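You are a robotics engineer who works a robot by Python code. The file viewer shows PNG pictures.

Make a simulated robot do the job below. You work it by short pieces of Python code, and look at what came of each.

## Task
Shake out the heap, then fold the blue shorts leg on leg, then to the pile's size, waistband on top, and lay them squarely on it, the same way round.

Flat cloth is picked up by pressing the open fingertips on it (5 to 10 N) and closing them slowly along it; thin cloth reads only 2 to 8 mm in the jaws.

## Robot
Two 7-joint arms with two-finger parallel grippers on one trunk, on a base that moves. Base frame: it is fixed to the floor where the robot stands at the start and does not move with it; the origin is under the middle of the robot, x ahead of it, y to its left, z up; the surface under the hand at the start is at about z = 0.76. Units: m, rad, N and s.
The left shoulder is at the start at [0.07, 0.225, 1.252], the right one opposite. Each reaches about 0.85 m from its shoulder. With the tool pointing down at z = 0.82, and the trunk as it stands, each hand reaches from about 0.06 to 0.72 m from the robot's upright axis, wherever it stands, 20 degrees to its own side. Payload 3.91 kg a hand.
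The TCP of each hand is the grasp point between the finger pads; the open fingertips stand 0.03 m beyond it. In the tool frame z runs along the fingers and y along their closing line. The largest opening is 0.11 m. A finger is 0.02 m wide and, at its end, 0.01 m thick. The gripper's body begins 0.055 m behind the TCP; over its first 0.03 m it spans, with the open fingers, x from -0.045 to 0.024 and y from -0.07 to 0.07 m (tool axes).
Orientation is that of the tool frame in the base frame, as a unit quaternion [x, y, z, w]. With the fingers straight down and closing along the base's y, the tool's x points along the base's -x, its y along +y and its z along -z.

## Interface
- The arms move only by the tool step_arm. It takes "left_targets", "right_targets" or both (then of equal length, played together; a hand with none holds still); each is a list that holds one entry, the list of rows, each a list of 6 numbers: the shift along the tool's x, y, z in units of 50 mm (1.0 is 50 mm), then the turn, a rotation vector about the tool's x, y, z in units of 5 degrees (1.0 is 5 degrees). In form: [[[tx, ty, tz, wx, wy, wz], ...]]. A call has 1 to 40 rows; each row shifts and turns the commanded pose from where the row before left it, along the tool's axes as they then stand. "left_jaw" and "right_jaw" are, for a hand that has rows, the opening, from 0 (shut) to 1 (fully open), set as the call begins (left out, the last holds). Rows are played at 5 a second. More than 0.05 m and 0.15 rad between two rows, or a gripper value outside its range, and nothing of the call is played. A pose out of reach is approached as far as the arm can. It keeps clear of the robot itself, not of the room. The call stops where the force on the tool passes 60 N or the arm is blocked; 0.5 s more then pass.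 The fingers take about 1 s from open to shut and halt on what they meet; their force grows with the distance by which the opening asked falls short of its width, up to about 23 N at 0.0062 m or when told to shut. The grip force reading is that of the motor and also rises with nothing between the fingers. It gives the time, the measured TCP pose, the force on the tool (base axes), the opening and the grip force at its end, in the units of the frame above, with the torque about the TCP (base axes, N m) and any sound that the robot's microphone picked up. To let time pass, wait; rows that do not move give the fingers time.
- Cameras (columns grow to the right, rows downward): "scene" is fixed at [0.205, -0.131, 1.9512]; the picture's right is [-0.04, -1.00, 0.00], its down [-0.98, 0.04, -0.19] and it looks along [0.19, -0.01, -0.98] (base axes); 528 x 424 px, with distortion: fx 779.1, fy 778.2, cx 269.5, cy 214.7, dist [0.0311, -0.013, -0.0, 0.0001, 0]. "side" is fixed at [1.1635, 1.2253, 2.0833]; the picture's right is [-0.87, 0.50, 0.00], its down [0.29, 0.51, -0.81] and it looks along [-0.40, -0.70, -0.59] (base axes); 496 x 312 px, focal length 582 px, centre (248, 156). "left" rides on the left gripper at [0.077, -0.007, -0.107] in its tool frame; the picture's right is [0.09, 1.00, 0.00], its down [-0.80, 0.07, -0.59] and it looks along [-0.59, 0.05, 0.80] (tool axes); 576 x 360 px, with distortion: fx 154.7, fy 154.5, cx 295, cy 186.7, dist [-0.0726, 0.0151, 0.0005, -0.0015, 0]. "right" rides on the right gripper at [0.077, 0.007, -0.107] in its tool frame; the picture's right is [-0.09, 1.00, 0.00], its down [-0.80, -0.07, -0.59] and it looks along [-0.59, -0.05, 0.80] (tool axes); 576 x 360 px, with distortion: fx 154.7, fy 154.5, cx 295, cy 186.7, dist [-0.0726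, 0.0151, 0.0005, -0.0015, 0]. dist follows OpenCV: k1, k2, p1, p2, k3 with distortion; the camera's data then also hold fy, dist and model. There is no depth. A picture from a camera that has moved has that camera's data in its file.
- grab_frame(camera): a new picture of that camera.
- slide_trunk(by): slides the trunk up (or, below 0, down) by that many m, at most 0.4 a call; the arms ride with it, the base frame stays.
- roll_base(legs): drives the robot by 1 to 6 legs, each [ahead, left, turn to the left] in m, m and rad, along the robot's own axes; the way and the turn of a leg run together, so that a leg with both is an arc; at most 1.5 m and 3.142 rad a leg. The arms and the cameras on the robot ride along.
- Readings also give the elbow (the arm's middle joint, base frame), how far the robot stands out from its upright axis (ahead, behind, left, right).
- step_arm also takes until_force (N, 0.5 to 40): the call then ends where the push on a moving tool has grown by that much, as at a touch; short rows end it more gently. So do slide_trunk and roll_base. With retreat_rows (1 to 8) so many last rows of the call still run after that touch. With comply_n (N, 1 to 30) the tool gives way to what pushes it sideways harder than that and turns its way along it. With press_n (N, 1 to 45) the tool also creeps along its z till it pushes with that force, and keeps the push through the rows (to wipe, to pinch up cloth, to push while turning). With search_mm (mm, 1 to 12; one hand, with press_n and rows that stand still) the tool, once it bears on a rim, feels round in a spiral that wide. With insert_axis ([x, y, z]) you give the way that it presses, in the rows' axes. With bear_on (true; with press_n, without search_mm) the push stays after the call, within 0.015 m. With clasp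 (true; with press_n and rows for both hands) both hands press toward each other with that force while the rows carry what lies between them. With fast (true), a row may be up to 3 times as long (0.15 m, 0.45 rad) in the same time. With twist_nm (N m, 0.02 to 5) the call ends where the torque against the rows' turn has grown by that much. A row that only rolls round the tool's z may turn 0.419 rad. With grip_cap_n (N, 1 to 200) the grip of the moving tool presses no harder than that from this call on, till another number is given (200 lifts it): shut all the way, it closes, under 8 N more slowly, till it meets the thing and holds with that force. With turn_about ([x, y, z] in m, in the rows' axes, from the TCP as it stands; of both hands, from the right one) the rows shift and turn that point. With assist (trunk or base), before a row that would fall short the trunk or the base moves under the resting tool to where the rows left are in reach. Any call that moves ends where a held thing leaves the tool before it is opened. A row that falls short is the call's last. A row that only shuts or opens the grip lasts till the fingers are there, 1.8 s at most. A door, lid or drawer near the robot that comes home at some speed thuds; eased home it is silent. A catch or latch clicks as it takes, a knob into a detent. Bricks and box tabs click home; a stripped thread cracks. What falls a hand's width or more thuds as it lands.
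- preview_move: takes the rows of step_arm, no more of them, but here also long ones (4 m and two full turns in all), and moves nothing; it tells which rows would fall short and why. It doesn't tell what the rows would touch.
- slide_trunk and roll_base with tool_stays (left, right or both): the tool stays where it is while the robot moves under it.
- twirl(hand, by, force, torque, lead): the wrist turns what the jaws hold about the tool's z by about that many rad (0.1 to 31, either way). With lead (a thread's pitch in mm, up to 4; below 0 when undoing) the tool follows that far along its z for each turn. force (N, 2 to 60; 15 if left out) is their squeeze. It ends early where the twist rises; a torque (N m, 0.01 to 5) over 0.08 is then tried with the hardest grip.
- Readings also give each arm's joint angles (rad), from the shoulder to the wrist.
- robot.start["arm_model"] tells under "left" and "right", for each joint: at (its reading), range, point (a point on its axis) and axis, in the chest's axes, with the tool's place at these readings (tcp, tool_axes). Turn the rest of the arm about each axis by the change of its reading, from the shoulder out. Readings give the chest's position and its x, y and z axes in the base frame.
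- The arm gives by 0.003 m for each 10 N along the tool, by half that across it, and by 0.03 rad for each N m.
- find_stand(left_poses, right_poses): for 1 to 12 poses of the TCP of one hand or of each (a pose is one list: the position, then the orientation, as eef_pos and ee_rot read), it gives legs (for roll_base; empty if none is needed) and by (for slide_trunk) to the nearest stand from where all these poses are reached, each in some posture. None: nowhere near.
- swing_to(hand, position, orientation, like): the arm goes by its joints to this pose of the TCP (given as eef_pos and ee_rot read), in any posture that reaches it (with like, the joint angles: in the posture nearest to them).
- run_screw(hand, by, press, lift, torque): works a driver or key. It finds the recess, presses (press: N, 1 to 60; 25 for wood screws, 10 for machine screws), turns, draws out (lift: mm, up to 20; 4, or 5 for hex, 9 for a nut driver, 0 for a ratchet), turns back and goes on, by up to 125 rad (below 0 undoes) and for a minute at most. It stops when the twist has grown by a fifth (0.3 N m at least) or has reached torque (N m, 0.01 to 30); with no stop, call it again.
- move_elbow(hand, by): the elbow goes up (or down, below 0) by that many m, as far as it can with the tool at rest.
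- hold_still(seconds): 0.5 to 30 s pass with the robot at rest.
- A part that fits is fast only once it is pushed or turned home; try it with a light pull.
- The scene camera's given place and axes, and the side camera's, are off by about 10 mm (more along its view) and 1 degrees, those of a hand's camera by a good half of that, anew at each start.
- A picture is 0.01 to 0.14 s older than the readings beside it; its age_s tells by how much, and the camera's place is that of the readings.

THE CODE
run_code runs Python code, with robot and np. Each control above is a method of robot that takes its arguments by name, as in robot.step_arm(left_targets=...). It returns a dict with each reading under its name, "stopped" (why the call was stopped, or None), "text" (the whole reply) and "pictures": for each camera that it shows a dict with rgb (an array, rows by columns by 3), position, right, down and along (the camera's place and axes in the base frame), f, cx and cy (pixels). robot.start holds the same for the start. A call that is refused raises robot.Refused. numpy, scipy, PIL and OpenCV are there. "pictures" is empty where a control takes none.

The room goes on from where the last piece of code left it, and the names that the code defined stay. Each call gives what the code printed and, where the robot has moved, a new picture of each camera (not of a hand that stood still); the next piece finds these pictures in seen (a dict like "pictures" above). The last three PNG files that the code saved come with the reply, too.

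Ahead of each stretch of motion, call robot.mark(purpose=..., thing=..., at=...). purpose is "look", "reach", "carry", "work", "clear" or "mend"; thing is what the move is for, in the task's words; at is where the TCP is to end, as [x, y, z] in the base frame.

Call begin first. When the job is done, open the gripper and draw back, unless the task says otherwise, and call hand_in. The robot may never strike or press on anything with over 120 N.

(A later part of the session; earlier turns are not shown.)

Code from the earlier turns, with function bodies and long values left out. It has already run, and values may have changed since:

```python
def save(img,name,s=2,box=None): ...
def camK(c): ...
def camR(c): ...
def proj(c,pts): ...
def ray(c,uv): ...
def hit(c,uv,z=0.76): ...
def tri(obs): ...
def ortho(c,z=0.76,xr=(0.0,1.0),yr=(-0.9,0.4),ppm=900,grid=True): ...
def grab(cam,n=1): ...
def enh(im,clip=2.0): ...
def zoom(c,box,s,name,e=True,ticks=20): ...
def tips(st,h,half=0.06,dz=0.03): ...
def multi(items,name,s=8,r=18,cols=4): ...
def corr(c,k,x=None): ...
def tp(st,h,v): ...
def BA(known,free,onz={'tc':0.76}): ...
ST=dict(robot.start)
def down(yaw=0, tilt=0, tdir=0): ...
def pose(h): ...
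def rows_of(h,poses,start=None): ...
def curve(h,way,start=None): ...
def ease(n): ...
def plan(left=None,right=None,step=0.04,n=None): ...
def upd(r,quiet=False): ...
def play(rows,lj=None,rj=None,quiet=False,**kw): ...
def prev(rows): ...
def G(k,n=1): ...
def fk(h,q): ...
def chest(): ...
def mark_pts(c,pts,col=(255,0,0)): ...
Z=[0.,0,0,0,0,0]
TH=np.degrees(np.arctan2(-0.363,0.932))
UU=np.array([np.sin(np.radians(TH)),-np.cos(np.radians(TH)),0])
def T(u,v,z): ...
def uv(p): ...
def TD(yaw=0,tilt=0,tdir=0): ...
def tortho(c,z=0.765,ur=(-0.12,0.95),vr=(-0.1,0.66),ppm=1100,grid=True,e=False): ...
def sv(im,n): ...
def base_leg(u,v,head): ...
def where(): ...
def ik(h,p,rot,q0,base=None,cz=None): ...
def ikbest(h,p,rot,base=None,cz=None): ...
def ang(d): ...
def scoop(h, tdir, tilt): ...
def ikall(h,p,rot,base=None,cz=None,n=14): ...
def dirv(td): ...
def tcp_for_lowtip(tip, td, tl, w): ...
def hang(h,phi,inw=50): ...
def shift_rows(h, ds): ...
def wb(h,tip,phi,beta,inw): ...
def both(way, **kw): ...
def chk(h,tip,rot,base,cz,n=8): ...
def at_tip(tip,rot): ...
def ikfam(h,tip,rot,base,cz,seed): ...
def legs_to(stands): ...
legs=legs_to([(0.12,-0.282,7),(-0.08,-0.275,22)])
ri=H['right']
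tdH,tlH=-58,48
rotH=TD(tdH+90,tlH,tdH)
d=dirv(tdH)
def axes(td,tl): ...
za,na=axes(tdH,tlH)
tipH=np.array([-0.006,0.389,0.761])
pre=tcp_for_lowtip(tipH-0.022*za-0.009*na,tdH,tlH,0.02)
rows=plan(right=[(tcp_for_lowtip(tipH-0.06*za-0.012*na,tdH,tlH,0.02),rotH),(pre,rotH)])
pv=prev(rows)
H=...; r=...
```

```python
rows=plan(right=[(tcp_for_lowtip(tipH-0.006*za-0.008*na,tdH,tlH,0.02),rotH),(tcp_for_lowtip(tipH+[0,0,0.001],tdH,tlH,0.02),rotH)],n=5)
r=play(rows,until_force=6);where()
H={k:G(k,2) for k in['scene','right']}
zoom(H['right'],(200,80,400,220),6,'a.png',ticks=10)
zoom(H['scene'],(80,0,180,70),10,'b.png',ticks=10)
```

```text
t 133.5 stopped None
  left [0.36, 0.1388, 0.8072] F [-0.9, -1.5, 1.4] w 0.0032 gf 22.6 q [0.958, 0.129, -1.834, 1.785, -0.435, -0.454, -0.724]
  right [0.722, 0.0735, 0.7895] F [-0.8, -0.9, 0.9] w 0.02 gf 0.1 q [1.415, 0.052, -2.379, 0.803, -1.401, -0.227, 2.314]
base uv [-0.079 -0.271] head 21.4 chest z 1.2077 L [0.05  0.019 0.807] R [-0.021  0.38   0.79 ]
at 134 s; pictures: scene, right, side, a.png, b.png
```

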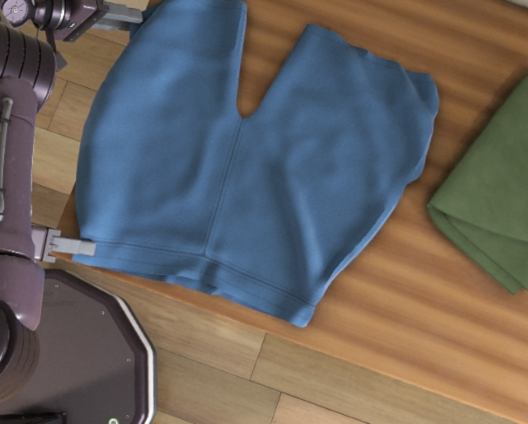

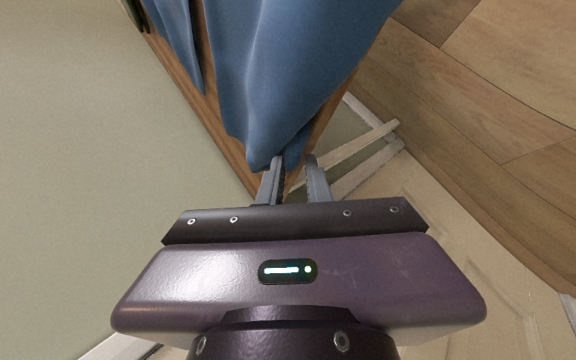

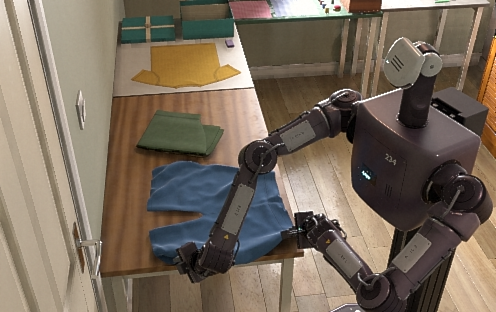

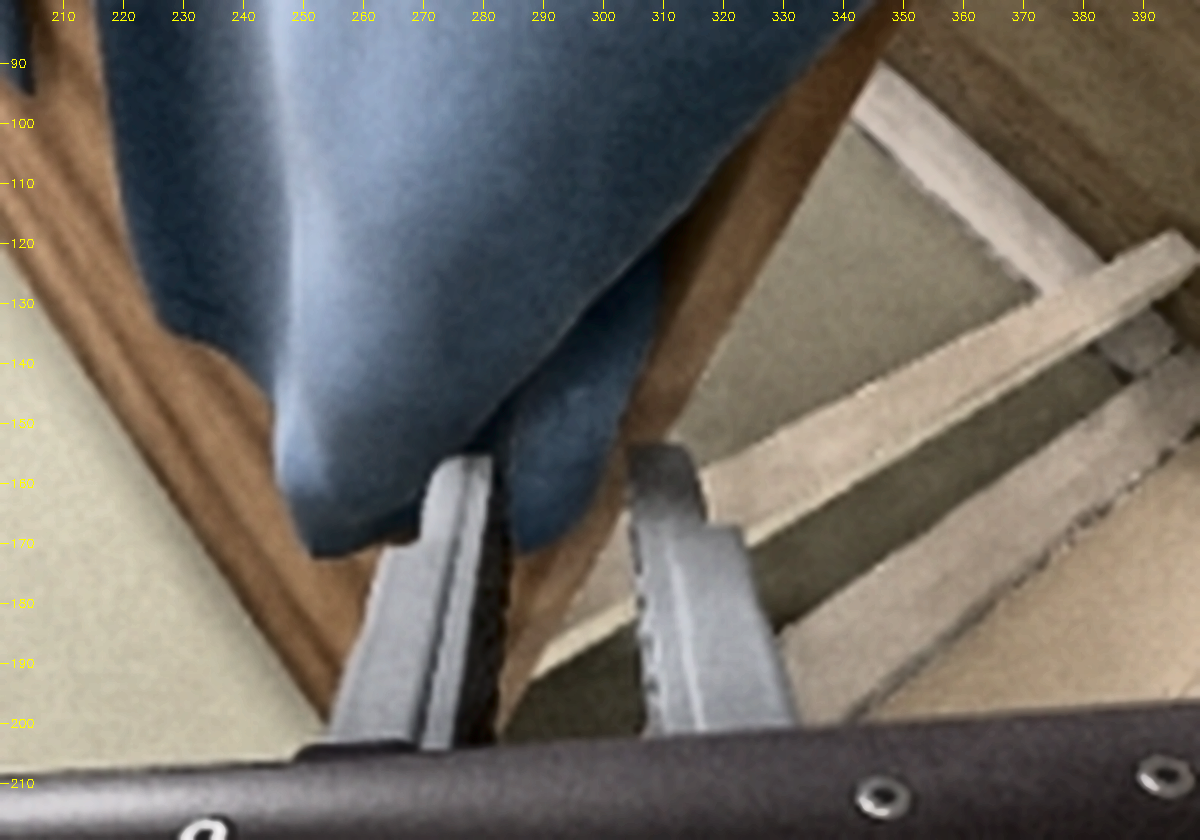

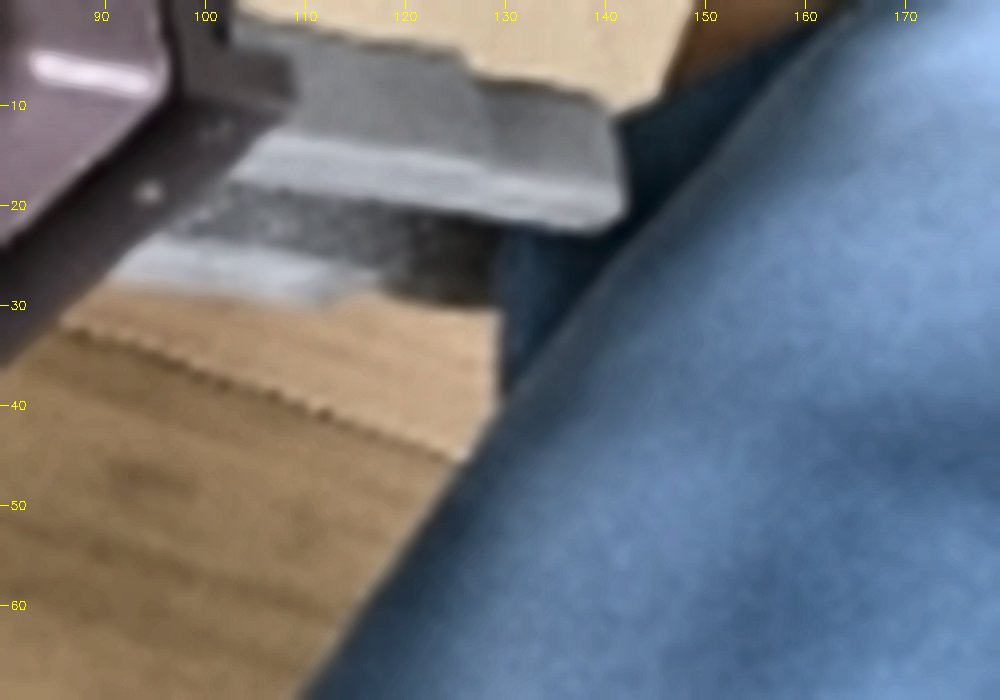

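```python
ri,sc=H['right'],H['scene'];p,rt=pose('right')
def totool(P_,h='right'):
    p,rt=pose(h);return rt.inv().apply(np.array(P_)-p)
for nm,v_ in{'low near':[0.01,0.01,0.03],'low far':[-0.01,0.01,0.03],'up near':[0.01,-0.01,0.03],'up far':[-0.01,-0.01,0.03],'up near out':[0.01,-0.02,0.03],'up far out':[-0.01,-0.02,0.03]}.items():
    P_=tp(ST,'right',v_);print(nm,uv(P_).round(3),proj(sc,P_).round(1),proj(ri,P_).round(1))
for px in[(287,171),(296,166),(301,155),(307,138),(310,125)]:
    o=totool(ri['position']);d_=rt.inv().apply(ray(ri,[px])[0])
    print(px,[ (o+d_*(x-o[0])/d_[0]).round(3).tolist() for x in(0.02,0.01,0,-0.01)])
for px in[(130,24),(129.5,30),(129.5,39),(142,11)]:
    print('sc',px,[totool(hit(sc,[px],z)[0]).round(3).tolist() for z in(0.762,0.77,0.778)])
```

```text
low near [-0.002  0.38   0.762] [[133.9  30.3]] [[301.2 152.9]]
low far [-0.013  0.397  0.762] [[131.5  18.8]] [[302.3 170.2]]
up near [0.009 0.387 0.777] [[140.6  24.8]] [[281.2 154.5]]
up far [-0.002  0.404  0.777] [[138.2  13.2]] [[283.7 171.6]]
up near out [0.015 0.391 0.784] [[144.1  22. ]] [[271.3 155.3]]
up far out [0.004 0.408 0.784] [[141.6  10.4]] [[274.5 172.3]]
(287, 171) [[0.02, -0.001, -0.02], [0.01, -0.003, -0.003], [0.0, -0.005, 0.014], [-0.01, -0.006, 0.031]]
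(296, 166) [[0.02, 0.005, -0.014], [0.01, 0.005, 0.004], [0.0, 0.004, 0.022], [-0.01, 0.003, 0.04]]
(301, 155) [[0.02, 0.01, 0.004], [0.01, 0.01, 0.025], [0.0, 0.01, 0.046], [-0.01, 0.01, 0.068]]
(307, 138) [[0.02, 0.017, 0.043], [0.01, 0.019, 0.072], [0.0, 0.02, 0.1], [-0.01, 0.022, 0.129]]
(310, 125) [[0.02, 0.024, 0.091], [0.01, 0.027, 0.128], [0.0, 0.03, 0.165], [-0.01, 0.032, 0.202]]
sc (130, 24) [[-0.002, 0.013, 0.027], [0.002, 0.006, 0.022], [0.006, -0.0, 0.017]]
sc (129.5, 30) [[0.008, 0.015, 0.025], [0.012, 0.008, 0.02], [0.015, 0.002, 0.015]]
sc (129.5, 39) [[0.023, 0.017, 0.023], [0.027, 0.01, 0.018], [0.03, 0.004, 0.013]]
sc (142, 11) [[-0.02, -0.003, 0.044], [-0.016, -0.009, 0.039], [-0.012, -0.015, 0.034]]
at 134 s; pictures: none, as the robot has not moved
```

```python
d=dirv(tdH)
play({'right':shift_rows('right',[(0,0,0.002),(0,0,0.0025),(0.003*d[0],0.003*d[1]-0.001,0),(0.004*d[0],0.004*d[1]-0.001,0),(0.003*d[0],0.003*d[1],0)])},rj=0.125)
H={k:G(k,2) for k in['scene','right']}
zoom(H['right'],(200,80,400,220),6,'a.png',ticks=10)
zoom(H['scene'],(80,0,180,70),10,'b.png',ticks=10)
```

```text
t 134.8 stopped None
  left [0.36, 0.1387, 0.8072] F [-1.0, -1.6, 1.4] w 0.0032 gf 23.2 q [0.958, 0.129, -1.834, 1.785, -0.435, -0.454, -0.724]
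  right [0.7216, 0.0646, 0.7948] F [-1.4, -1.0, -0.2] w 0.0133 gf 0.1 q [1.436, 0.084, -2.374, 0.841, -1.401, -0.236, 2.311]
at 135 s; pictures: scene, right, side, a.png, b.png
```

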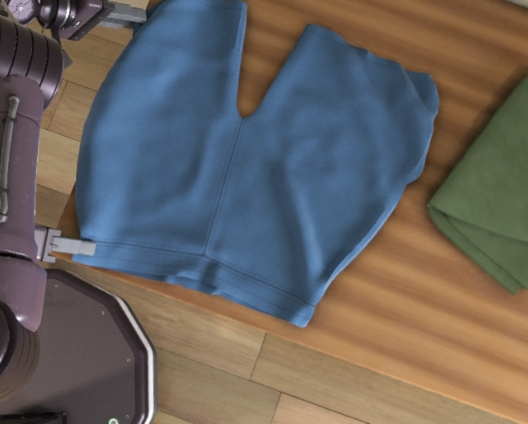

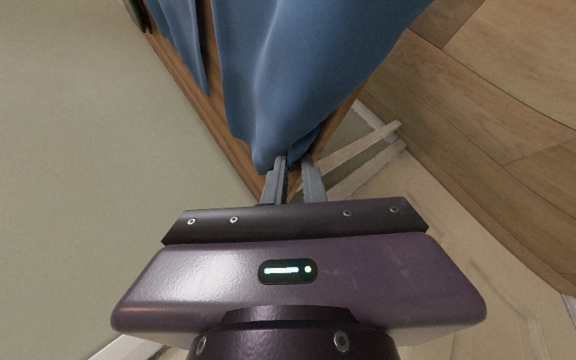

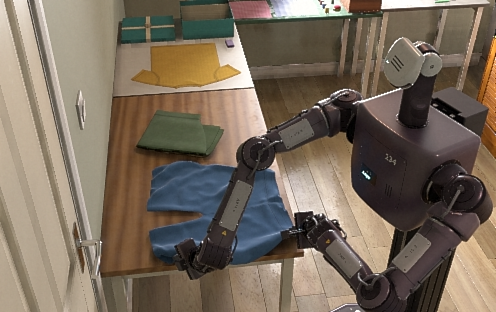

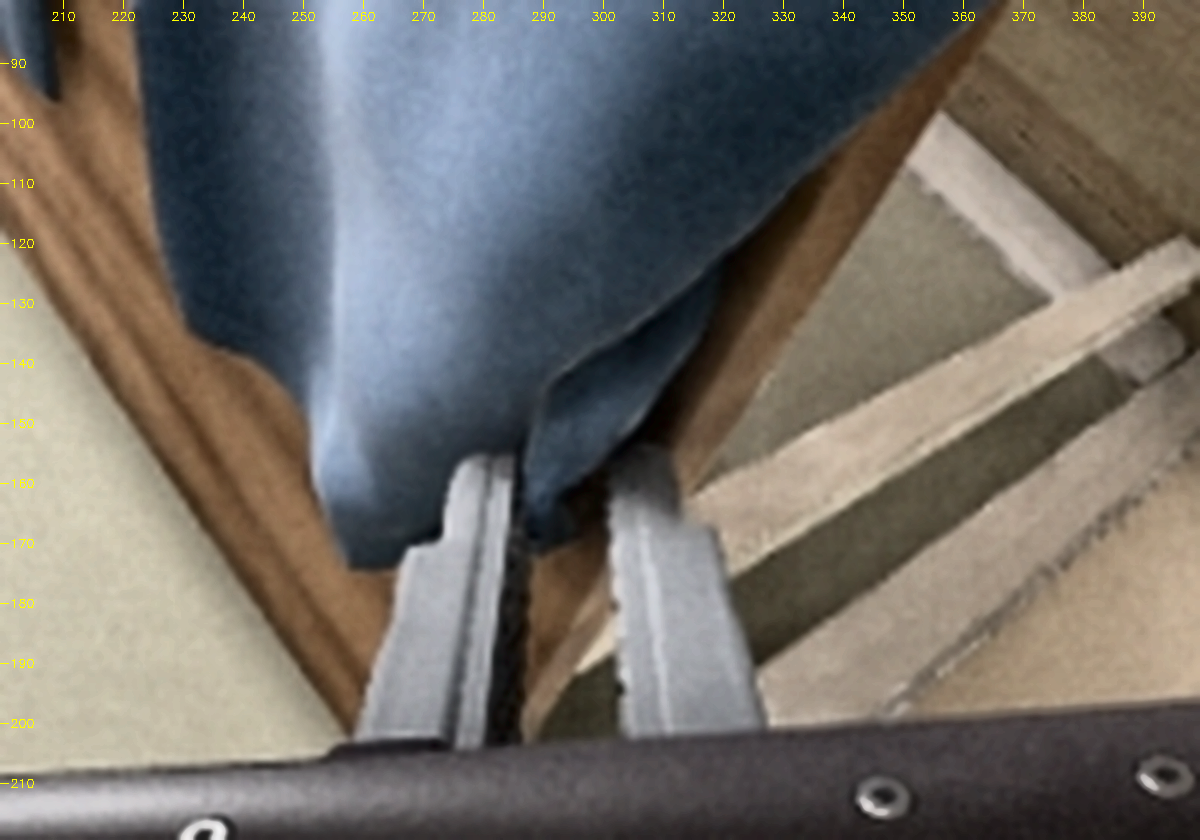

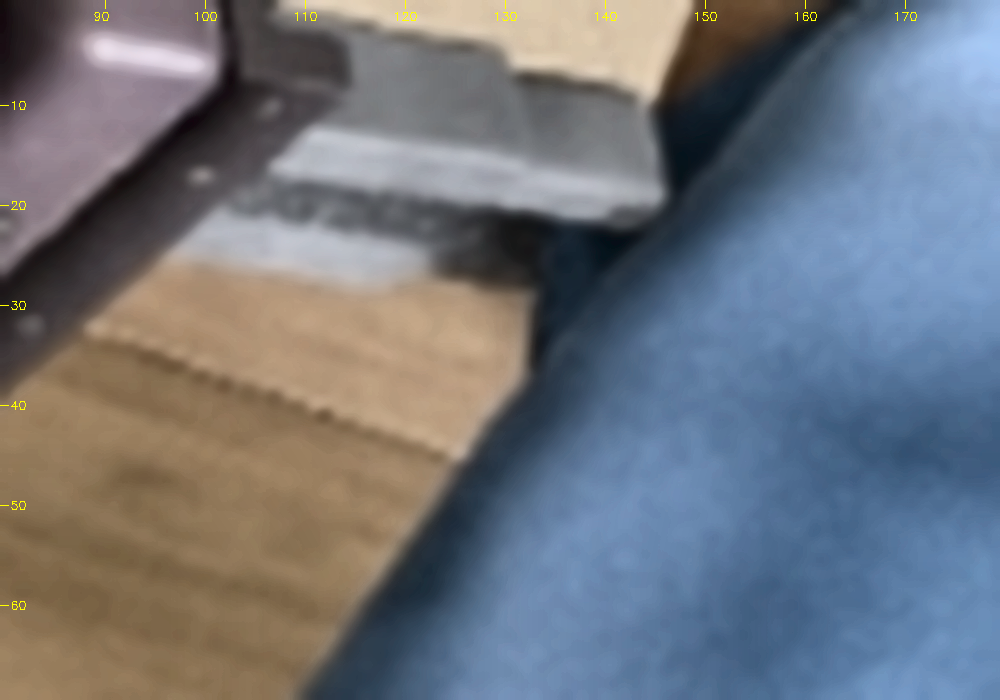

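```python
r=play({'right':[Z]},rj=0.0)
H={k:G(k,1) for k in['right']}
zoom(H['right'],(200,80,400,220),6,'a.png',ticks=10)
if ST['right_grip_width']>0.0012:
    tipn=uv(tp(ST,'right',[0,0,0.03]));print(tipn)
    rows=plan(right=[at_tip((-0.025,0.40,0.778),rotH),at_tip((-0.06,0.43,0.79),TD(32,44,-55))],step=0.02);pv=prev(rows)
    if 'every row' in pv['text']:
        robot.mark(purpose='work',thing='blue shorts (draw the left leg flat)',at=at_tip((-0.06,0.43,0.79),TD(32,44,-55))[0].tolist())
        r=play(rows);where()
        H={k:G(k,2) for k in['scene','side','right']}
        zoom(H['right'],(200,80,400,220),6,'b.png',ticks=10)
        sv(tortho(H['side'],ur=(-0.2,0.6),vr=(-0.1,0.66),ppm=1400,e=True),'c.png')
```

```text
t 140.0 stopped None
  left [0.36, 0.1388, 0.8072] F [-0.9, -1.6, 1.4] w 0.0032 gf 23.1 q [0.958, 0.129, -1.834, 1.785, -0.435, -0.454, -0.724]
  right [0.7215, 0.0641, 0.7945] F [-1.0, -1.2, -1.0] w 0.0041 gf 3.5 q [1.436, 0.087, -2.374, 0.841, -1.4, -0.234, 2.309]
[0.00697173 0.39502332 0.77446982]
every row is in reach
t 142.1 stopped None
  left [0.36, 0.1392, 0.8074] F [0.5, -1.3, 1.7] w 0.0032 gf 23.3 q [0.958, 0.129, -1.834, 1.785, -0.433, -0.454, -0.726]
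  right [0.7801, 0.1135, 0.8108] F [0.3, -2.1, -0.6] w 0.0041 gf 3.0 q [1.286, -0.148, -2.18, 0.209, -1.358, -0.274, 1.92]
base uv [-0.079 -0.271] head 21.4 chest z 1.2082 L [0.049 0.019 0.807] R [-0.079  0.42   0.811]
at 142 s; pictures: scene, right, side, a.png, b.png, c.png
```

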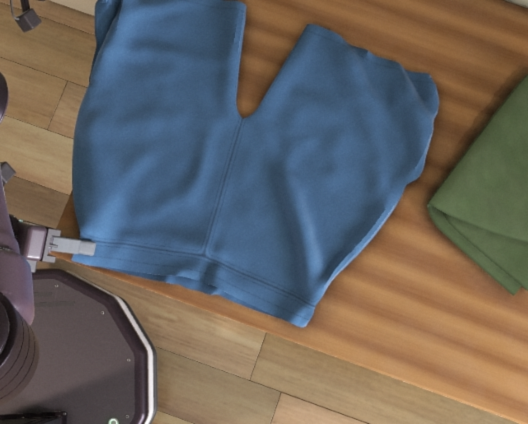

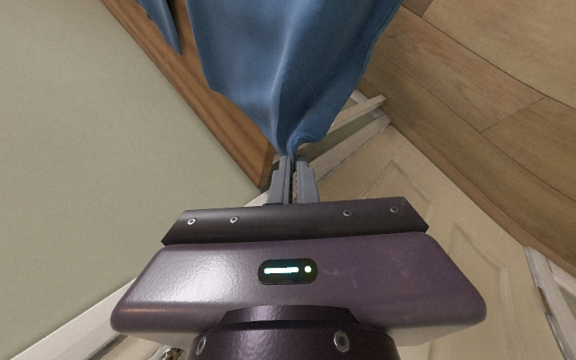

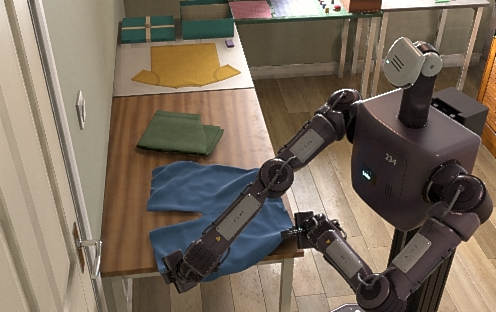

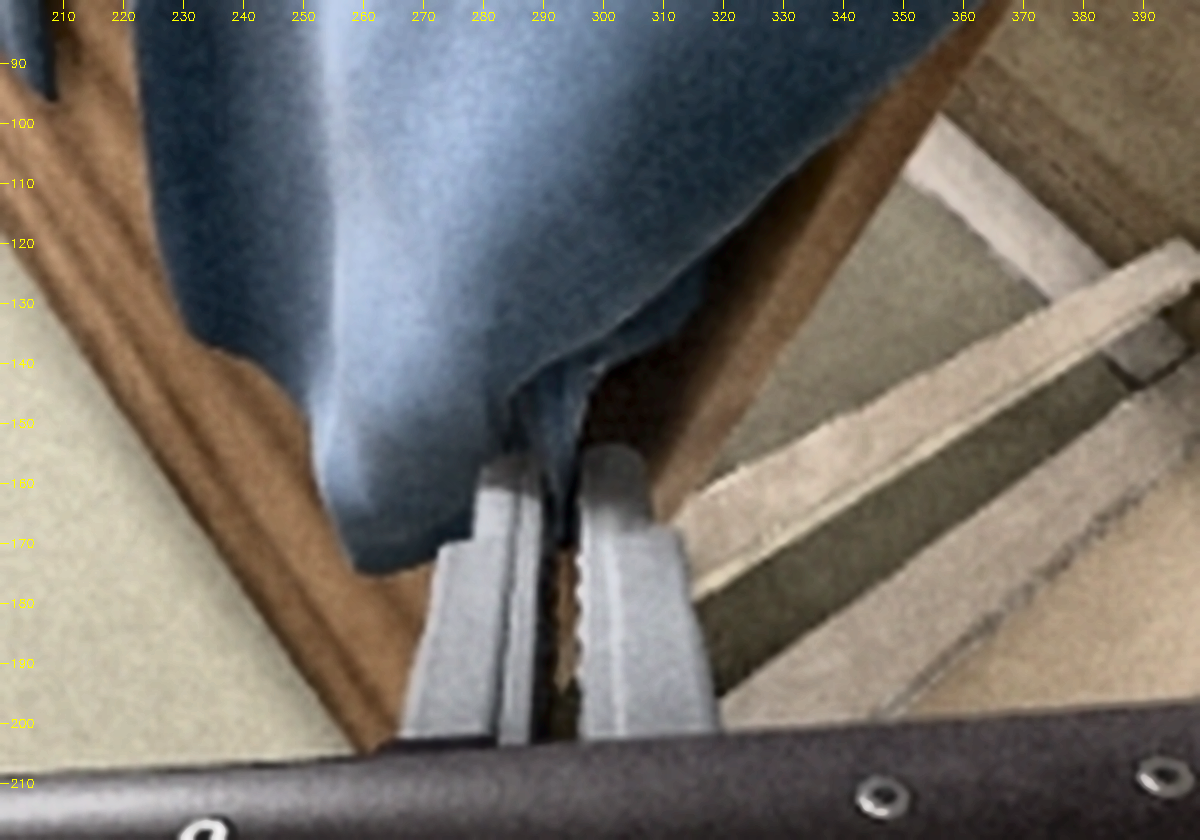

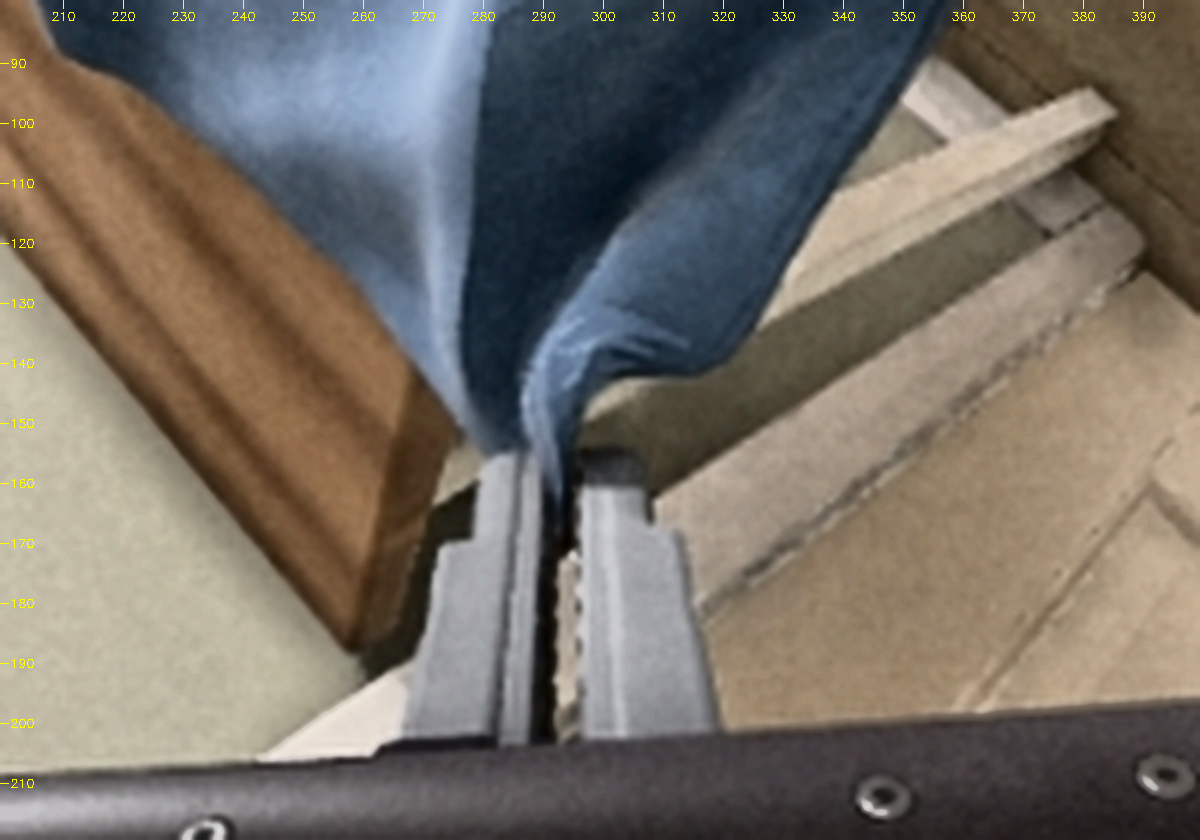

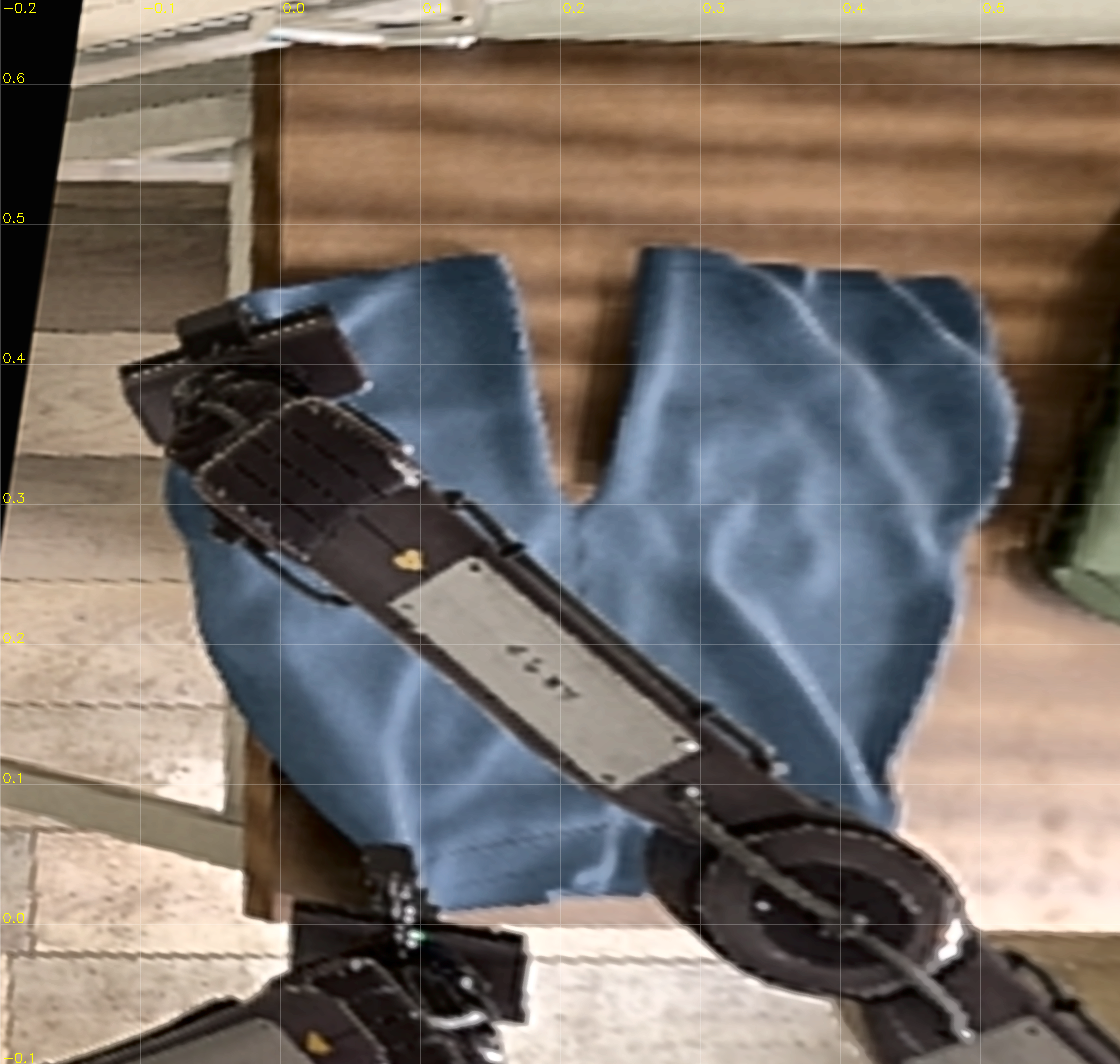

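```python
print([l for l in r['text'].split('\n') if not l.startswith(('left_','right_','chest'))])
r=play({'right':[Z,Z]},rj=0.0)
print([l for l in r['text'].split('\n') if not l.startswith(('left_','right_','chest'))])
H={k:G(k,2) for k in['scene','side','right']}
zoom(H['right'],(240,110,350,200),10,'b.png',ticks=10)
sv(tortho(H['scene'],ur=(-0.15,0.7),vr=(-0.1,0.66),ppm=1400,e=True),'c.png')
```

```text
['time_s: 142.1', "right joints allow a turn about the tool's z of: [1.222, -5.061]", 'trunk travel left (down, up): [-0.703, 0.237]', 'robot x, y, heading: [0.1357, 0.3639, 0.002]', 'stands out: [0.68, 0.26, 0.31, 0.29]']
t 143.0 stopped None
  left [0.36, 0.139, 0.8072] F [0.5, -1.3, 1.7] w 0.0032 gf 23.1 q [0.958, 0.129, -1.834, 1.785, -0.433, -0.454, -0.726]
  right [0.7801, 0.1133, 0.8106] F [0.3, -2.1, -0.6] w 0.0041 gf 3.4 q [1.286, -0.148, -2.18, 0.211, -1.358, -0.274, 1.92]
['time_s: 143.0', "right joints allow a turn about the tool's z of: [1.222, -5.061]", 'trunk travel left (down, up): [-0.703, 0.237]', 'robot x, y, heading: [0.1357, 0.3639, 0.002]', 'stands out: [0.68, 0.26, 0.3, 0.29]']
at 143 s; pictures: scene, side, b.png, c.png
```

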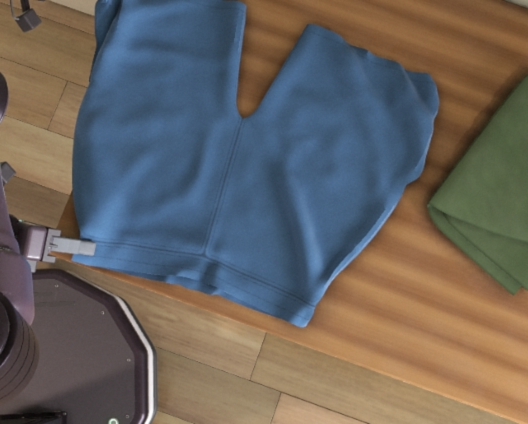

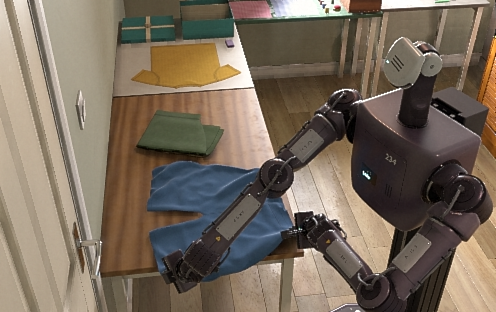

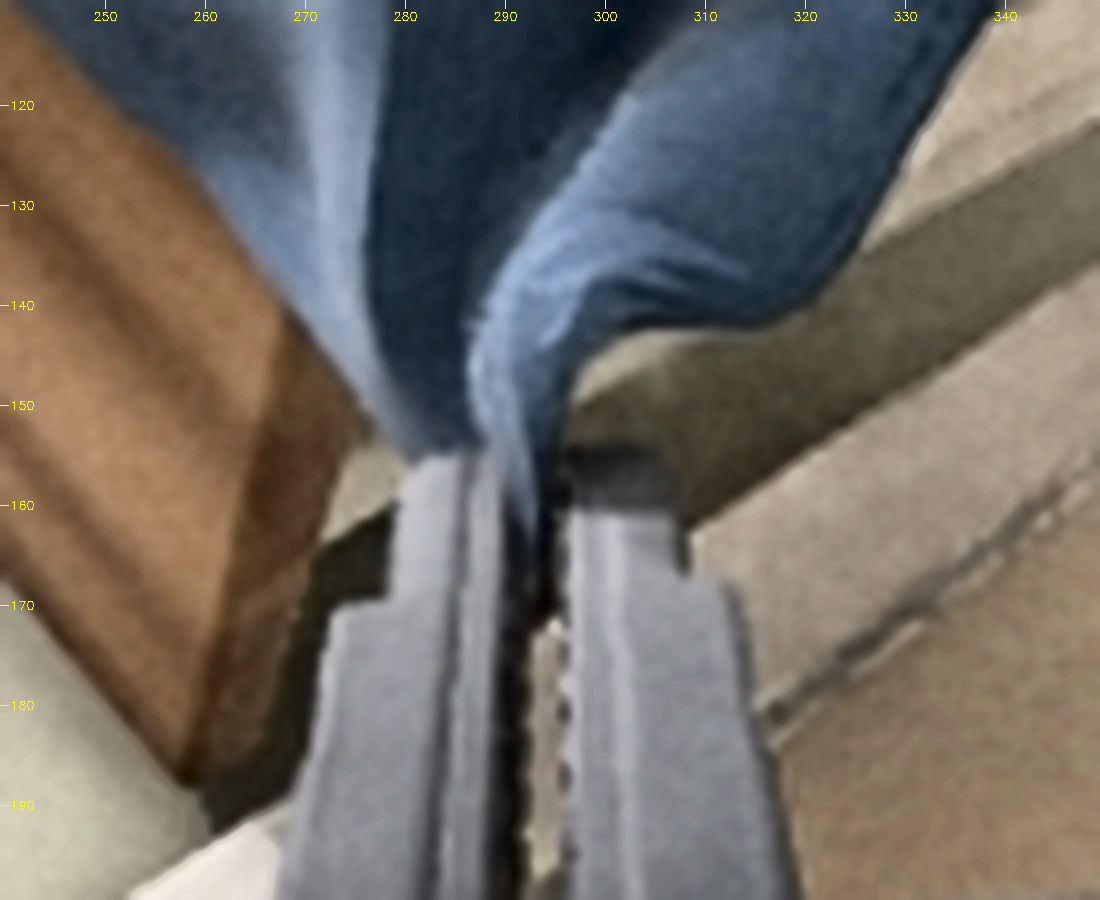

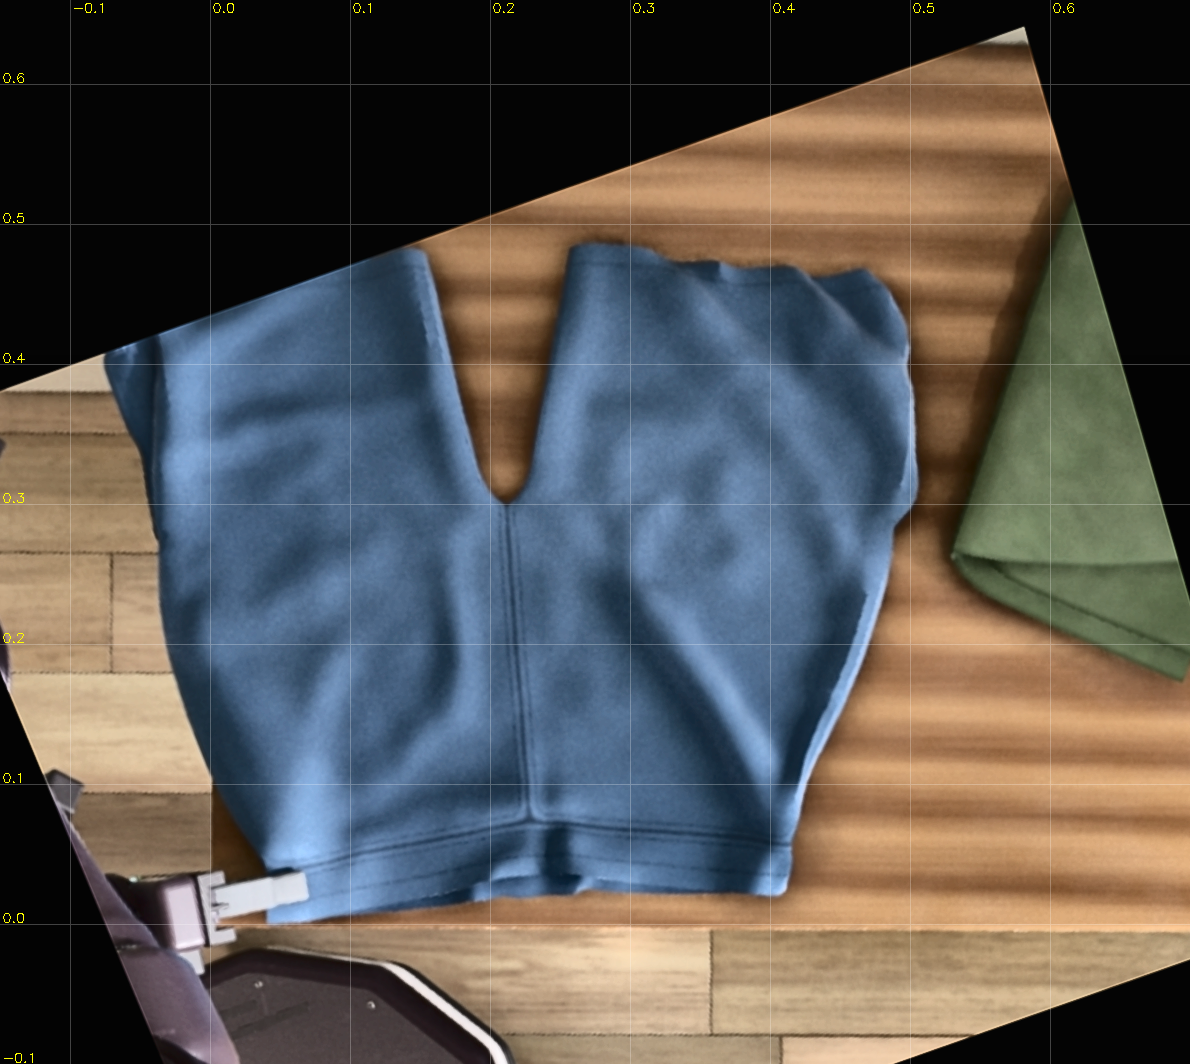

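```python
L1=wb('left',(0.09,0.03,0.868),90,48,78);R1=at_tip((0.09,0.45,1.0),TD(15,30,-10))
rowsS1=plan(left=[L1],right=[at_tip((-0.035,0.44,0.88),TD(28,40,-45)),R1],step=0.03);print(len(rowsS1['left']));pv=prev(rowsS1)
def ikp(h,pr,base,cz,seed):
    q,e,el=ik(h,pr[0],pr[1],seed,base,cz);return q,'e%.3f %s el %s'%(e,q.round(2).tolist(),uv(el).round(2).tolist())
qL,s=ikp('left',L1,None,None,ST['left_joint angles']);print(s)
qR,s=ikp('right',R1,None,None,ST['right_joint angles']);print(s)
L2=(L1[0]+0.2*UU,L1[1]);R2=(R1[0]+0.2*UU,R1[1])
for b in((0.44,-0.245,5),(0.48,-0.25,10),(0.42,-0.24,0)):
    print(b)
    a,s=ikp('left',L2,b,None,qL);print(' L2',s)
    c,s=ikp('right',R2,b,None,[1.4,0.3,-1.8,1,-1,0,1.5]);print(' R2',s)
    print(' L4',ikp('left',wb('left',(0.378,0.042,0.79),90,-28,78),b,None,a)[1])
    print(' R4',ikp('right',at_tip((0.477,0.455,0.788),TD(5,35,45)),b,None,c)[1])
```

```text
11
every row is in reach
e0.000 [1.06, 0.01, -1.65, 1.86, -0.77, -0.52, -0.44] el [-0.39, -0.04, 1.06]
e0.000 [1.91, 1.05, -1.87, 1.54, -1.29, -0.28, 2.14] el [0.28, 0.12, 1.26]
(0.44, -0.245, 5)
 L2 e0.000 [1.0, 1.6, -1.64, 2.47, -0.52, 0.01, -0.96] el [-0.09, -0.21, 1.2]
 R2 e0.011 [1.16, -0.3, -0.59, 0.77, -0.6, -1.51, 1.02] el [0.53, 0.1, 1.11]
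 L4 e0.000 [0.16, 0.63, -1.41, 1.2, 0.76, 1.38, -0.49] el [0.04, -0.16, 0.96]
 R4 e0.000 [0.63, 0.1, -0.14, 1.0, -0.85, -0.88, 0.96] el [0.67, 0.04, 0.98]
(0.48, -0.25, 10)
 L2 e0.000 [1.11, 1.55, -1.66, 2.36, -0.62, 0.14, -1.0] el [-0.05, -0.25, 1.19]
 R2 e0.008 [1.22, -0.3, -0.58, 0.67, -0.52, -1.5, 1.0] el [0.54, 0.11, 1.13]
 L4 e0.000 [0.21, 0.64, -1.37, 1.16, 0.61, 1.47, -0.51] el [0.07, -0.19, 0.96]
 R4 e0.000 [0.59, 0.12, -0.12, 1.06, -0.81, -0.91, 0.99] el [0.69, 0.05, 0.97]
(0.42, -0.24, 0)
 L2 e0.015 [1.39, 1.66, -2.12, 2.47, -0.47, -0.0, -1.01] el [-0.11, -0.18, 1.2]
 R2 e0.027 [1.23, -0.3, -0.69, 0.74, -0.94, -1.35, 1.36] el [0.54, 0.1, 1.13]
 L4 e0.000 [0.16, 0.56, -1.56, 1.08, 1.29, 1.28, -0.12] el [0.05, -0.12, 0.95]
 R4 e0.000 [0.8, 0.2, -0.55, 0.89, -0.91, -0.6, 1.25] el [0.69, 0.06, 1.02]
at 143 s; pictures: scene, side
```

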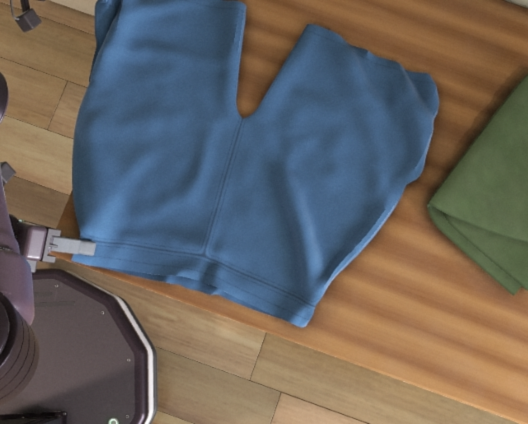

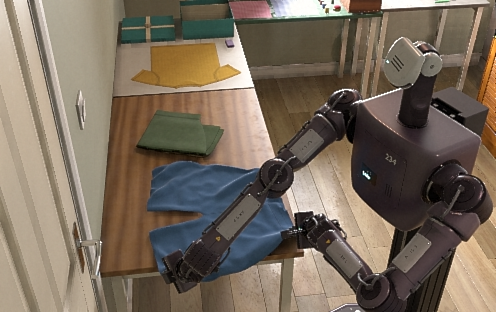

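```python
L1=wb('left',(0.09,0.032,0.868),90,48,78);R1=at_tip((0.115,0.44,0.988),TD(15,36,12))
rowsS1=plan(left=[L1],right=[at_tip((-0.03,0.437,0.88),TD(28,40,-42)),R1],step=0.03);pv=prev(rowsS1)
L2=(L1[0]+0.2*UU,L1[1]);R2=(R1[0]+0.2*UU,R1[1])
for b in((0.46,-0.25,10),):
    print(' R2',ikp('right',R2,b,None,[1.4,0.3,-1.8,1,-1,0,1.5])[1])
if 'every row' in pv['text']:
    robot.mark(purpose='work',thing='blue shorts (fold leg on leg)',at=R1[0].tolist())
    r=play(rowsS1);where()
    H={k:G(k,1) for k in['scene','side','right']}
    zoom(H['side'],(120,110,330,290),6,'b.png',ticks=10)
```

```text
every row is in reach
 R2 e0.000 [1.61, 0.07, -1.55, 1.01, -1.19, -0.46, 2.33] el [0.62, 0.16, 1.22]
t 146.7 stopped None
  left [0.3582, 0.1175, 0.8895] F [-0.4, -0.5, 0.4] w 0.0032 gf 22.7 q [1.063, 0.019, -1.653, 1.873, -0.763, -0.532, -0.438]
  right [0.707, -0.0724, 1.0138] F [-2.5, -3.1, -3.2] w 0.002 gf 22.8 q [1.958, 1.372, -1.936, 1.765, -1.021, -0.253, 2.016]
base uv [-0.079 -0.271] head 21.4 chest z 1.2084 L [0.07  0.025 0.89 ] R [0.12  0.419 1.014]
at 147 s; pictures: scene, right, left, side, b.png
```

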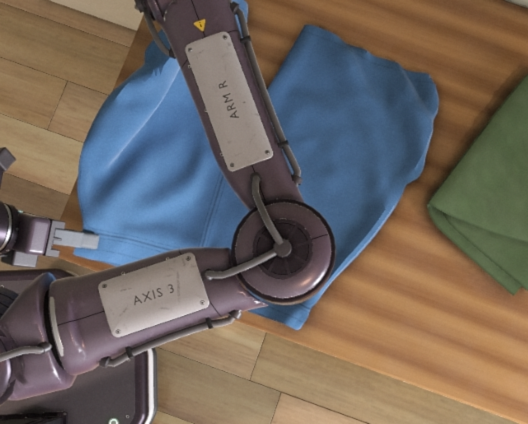

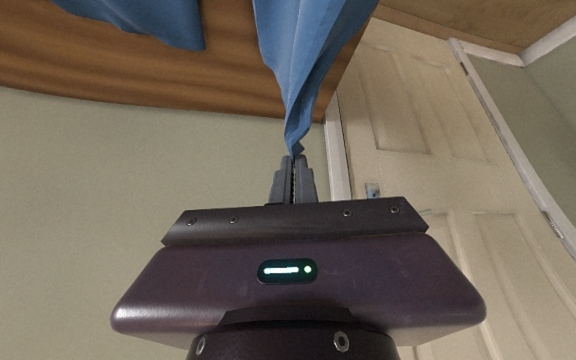

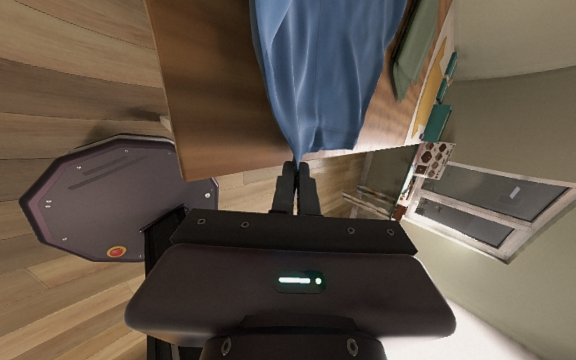

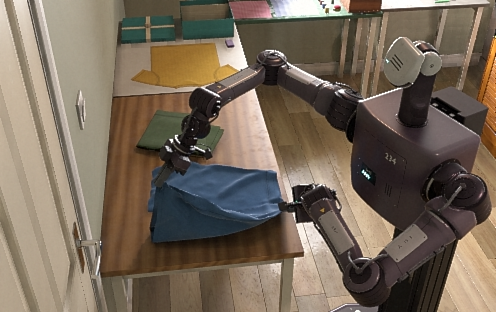

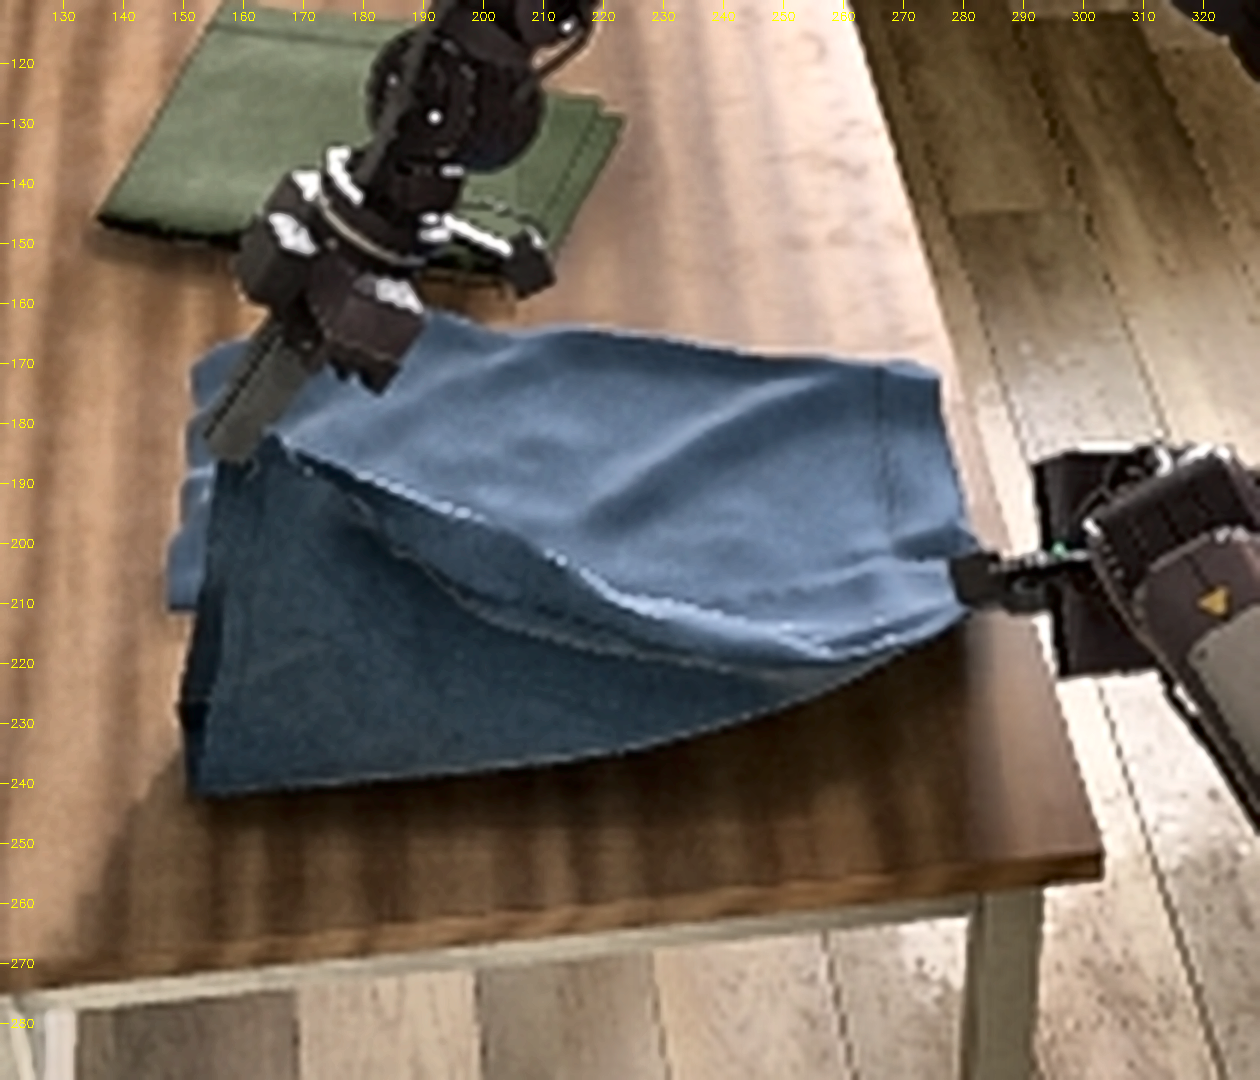

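```python
robot.mark(purpose='work',thing='blue shorts (fold leg on leg)',at=R2[0].tolist())
r=upd(robot.roll_base(legs=legs_to([(0.121,-0.274,21.4)])));where()
print([l for l in r['text'].split('\n') if not l.startswith(('left_','right_','chest'))])
H={k:G(k,1) for k in['scene','side','right']}
zoom(H['side'],(120,90,330,270),6,'b.png',ticks=10)
```

```text
t 149.0 stopped None
  left [0.2872, -0.0618, 0.8896] F [0.0, -1.3, 0.5] w 0.0032 gf 23.4 q [1.063, 0.019, -1.653, 1.873, -0.763, -0.534, -0.438]
  right [0.6371, -0.2506, 1.0137] F [-2.0, -3.3, -2.4] w 0.002 gf 22.8 q [1.958, 1.372, -1.936, 1.765, -1.021, -0.253, 2.016]
base uv [ 0.117 -0.275] head 21.6 chest z 1.2084 L [0.263 0.024 0.89 ] R [0.312 0.419 1.014]
['time_s: 149.0', 'trunk travel left (down, up): [-0.704, 0.236]', 'robot x, y, heading: [0.061, 0.1824, 0.006]', 'stands out: [0.6, 0.26, 0.28, 0.58]']
at 150 s; pictures: scene, right, left, side, b.png
```

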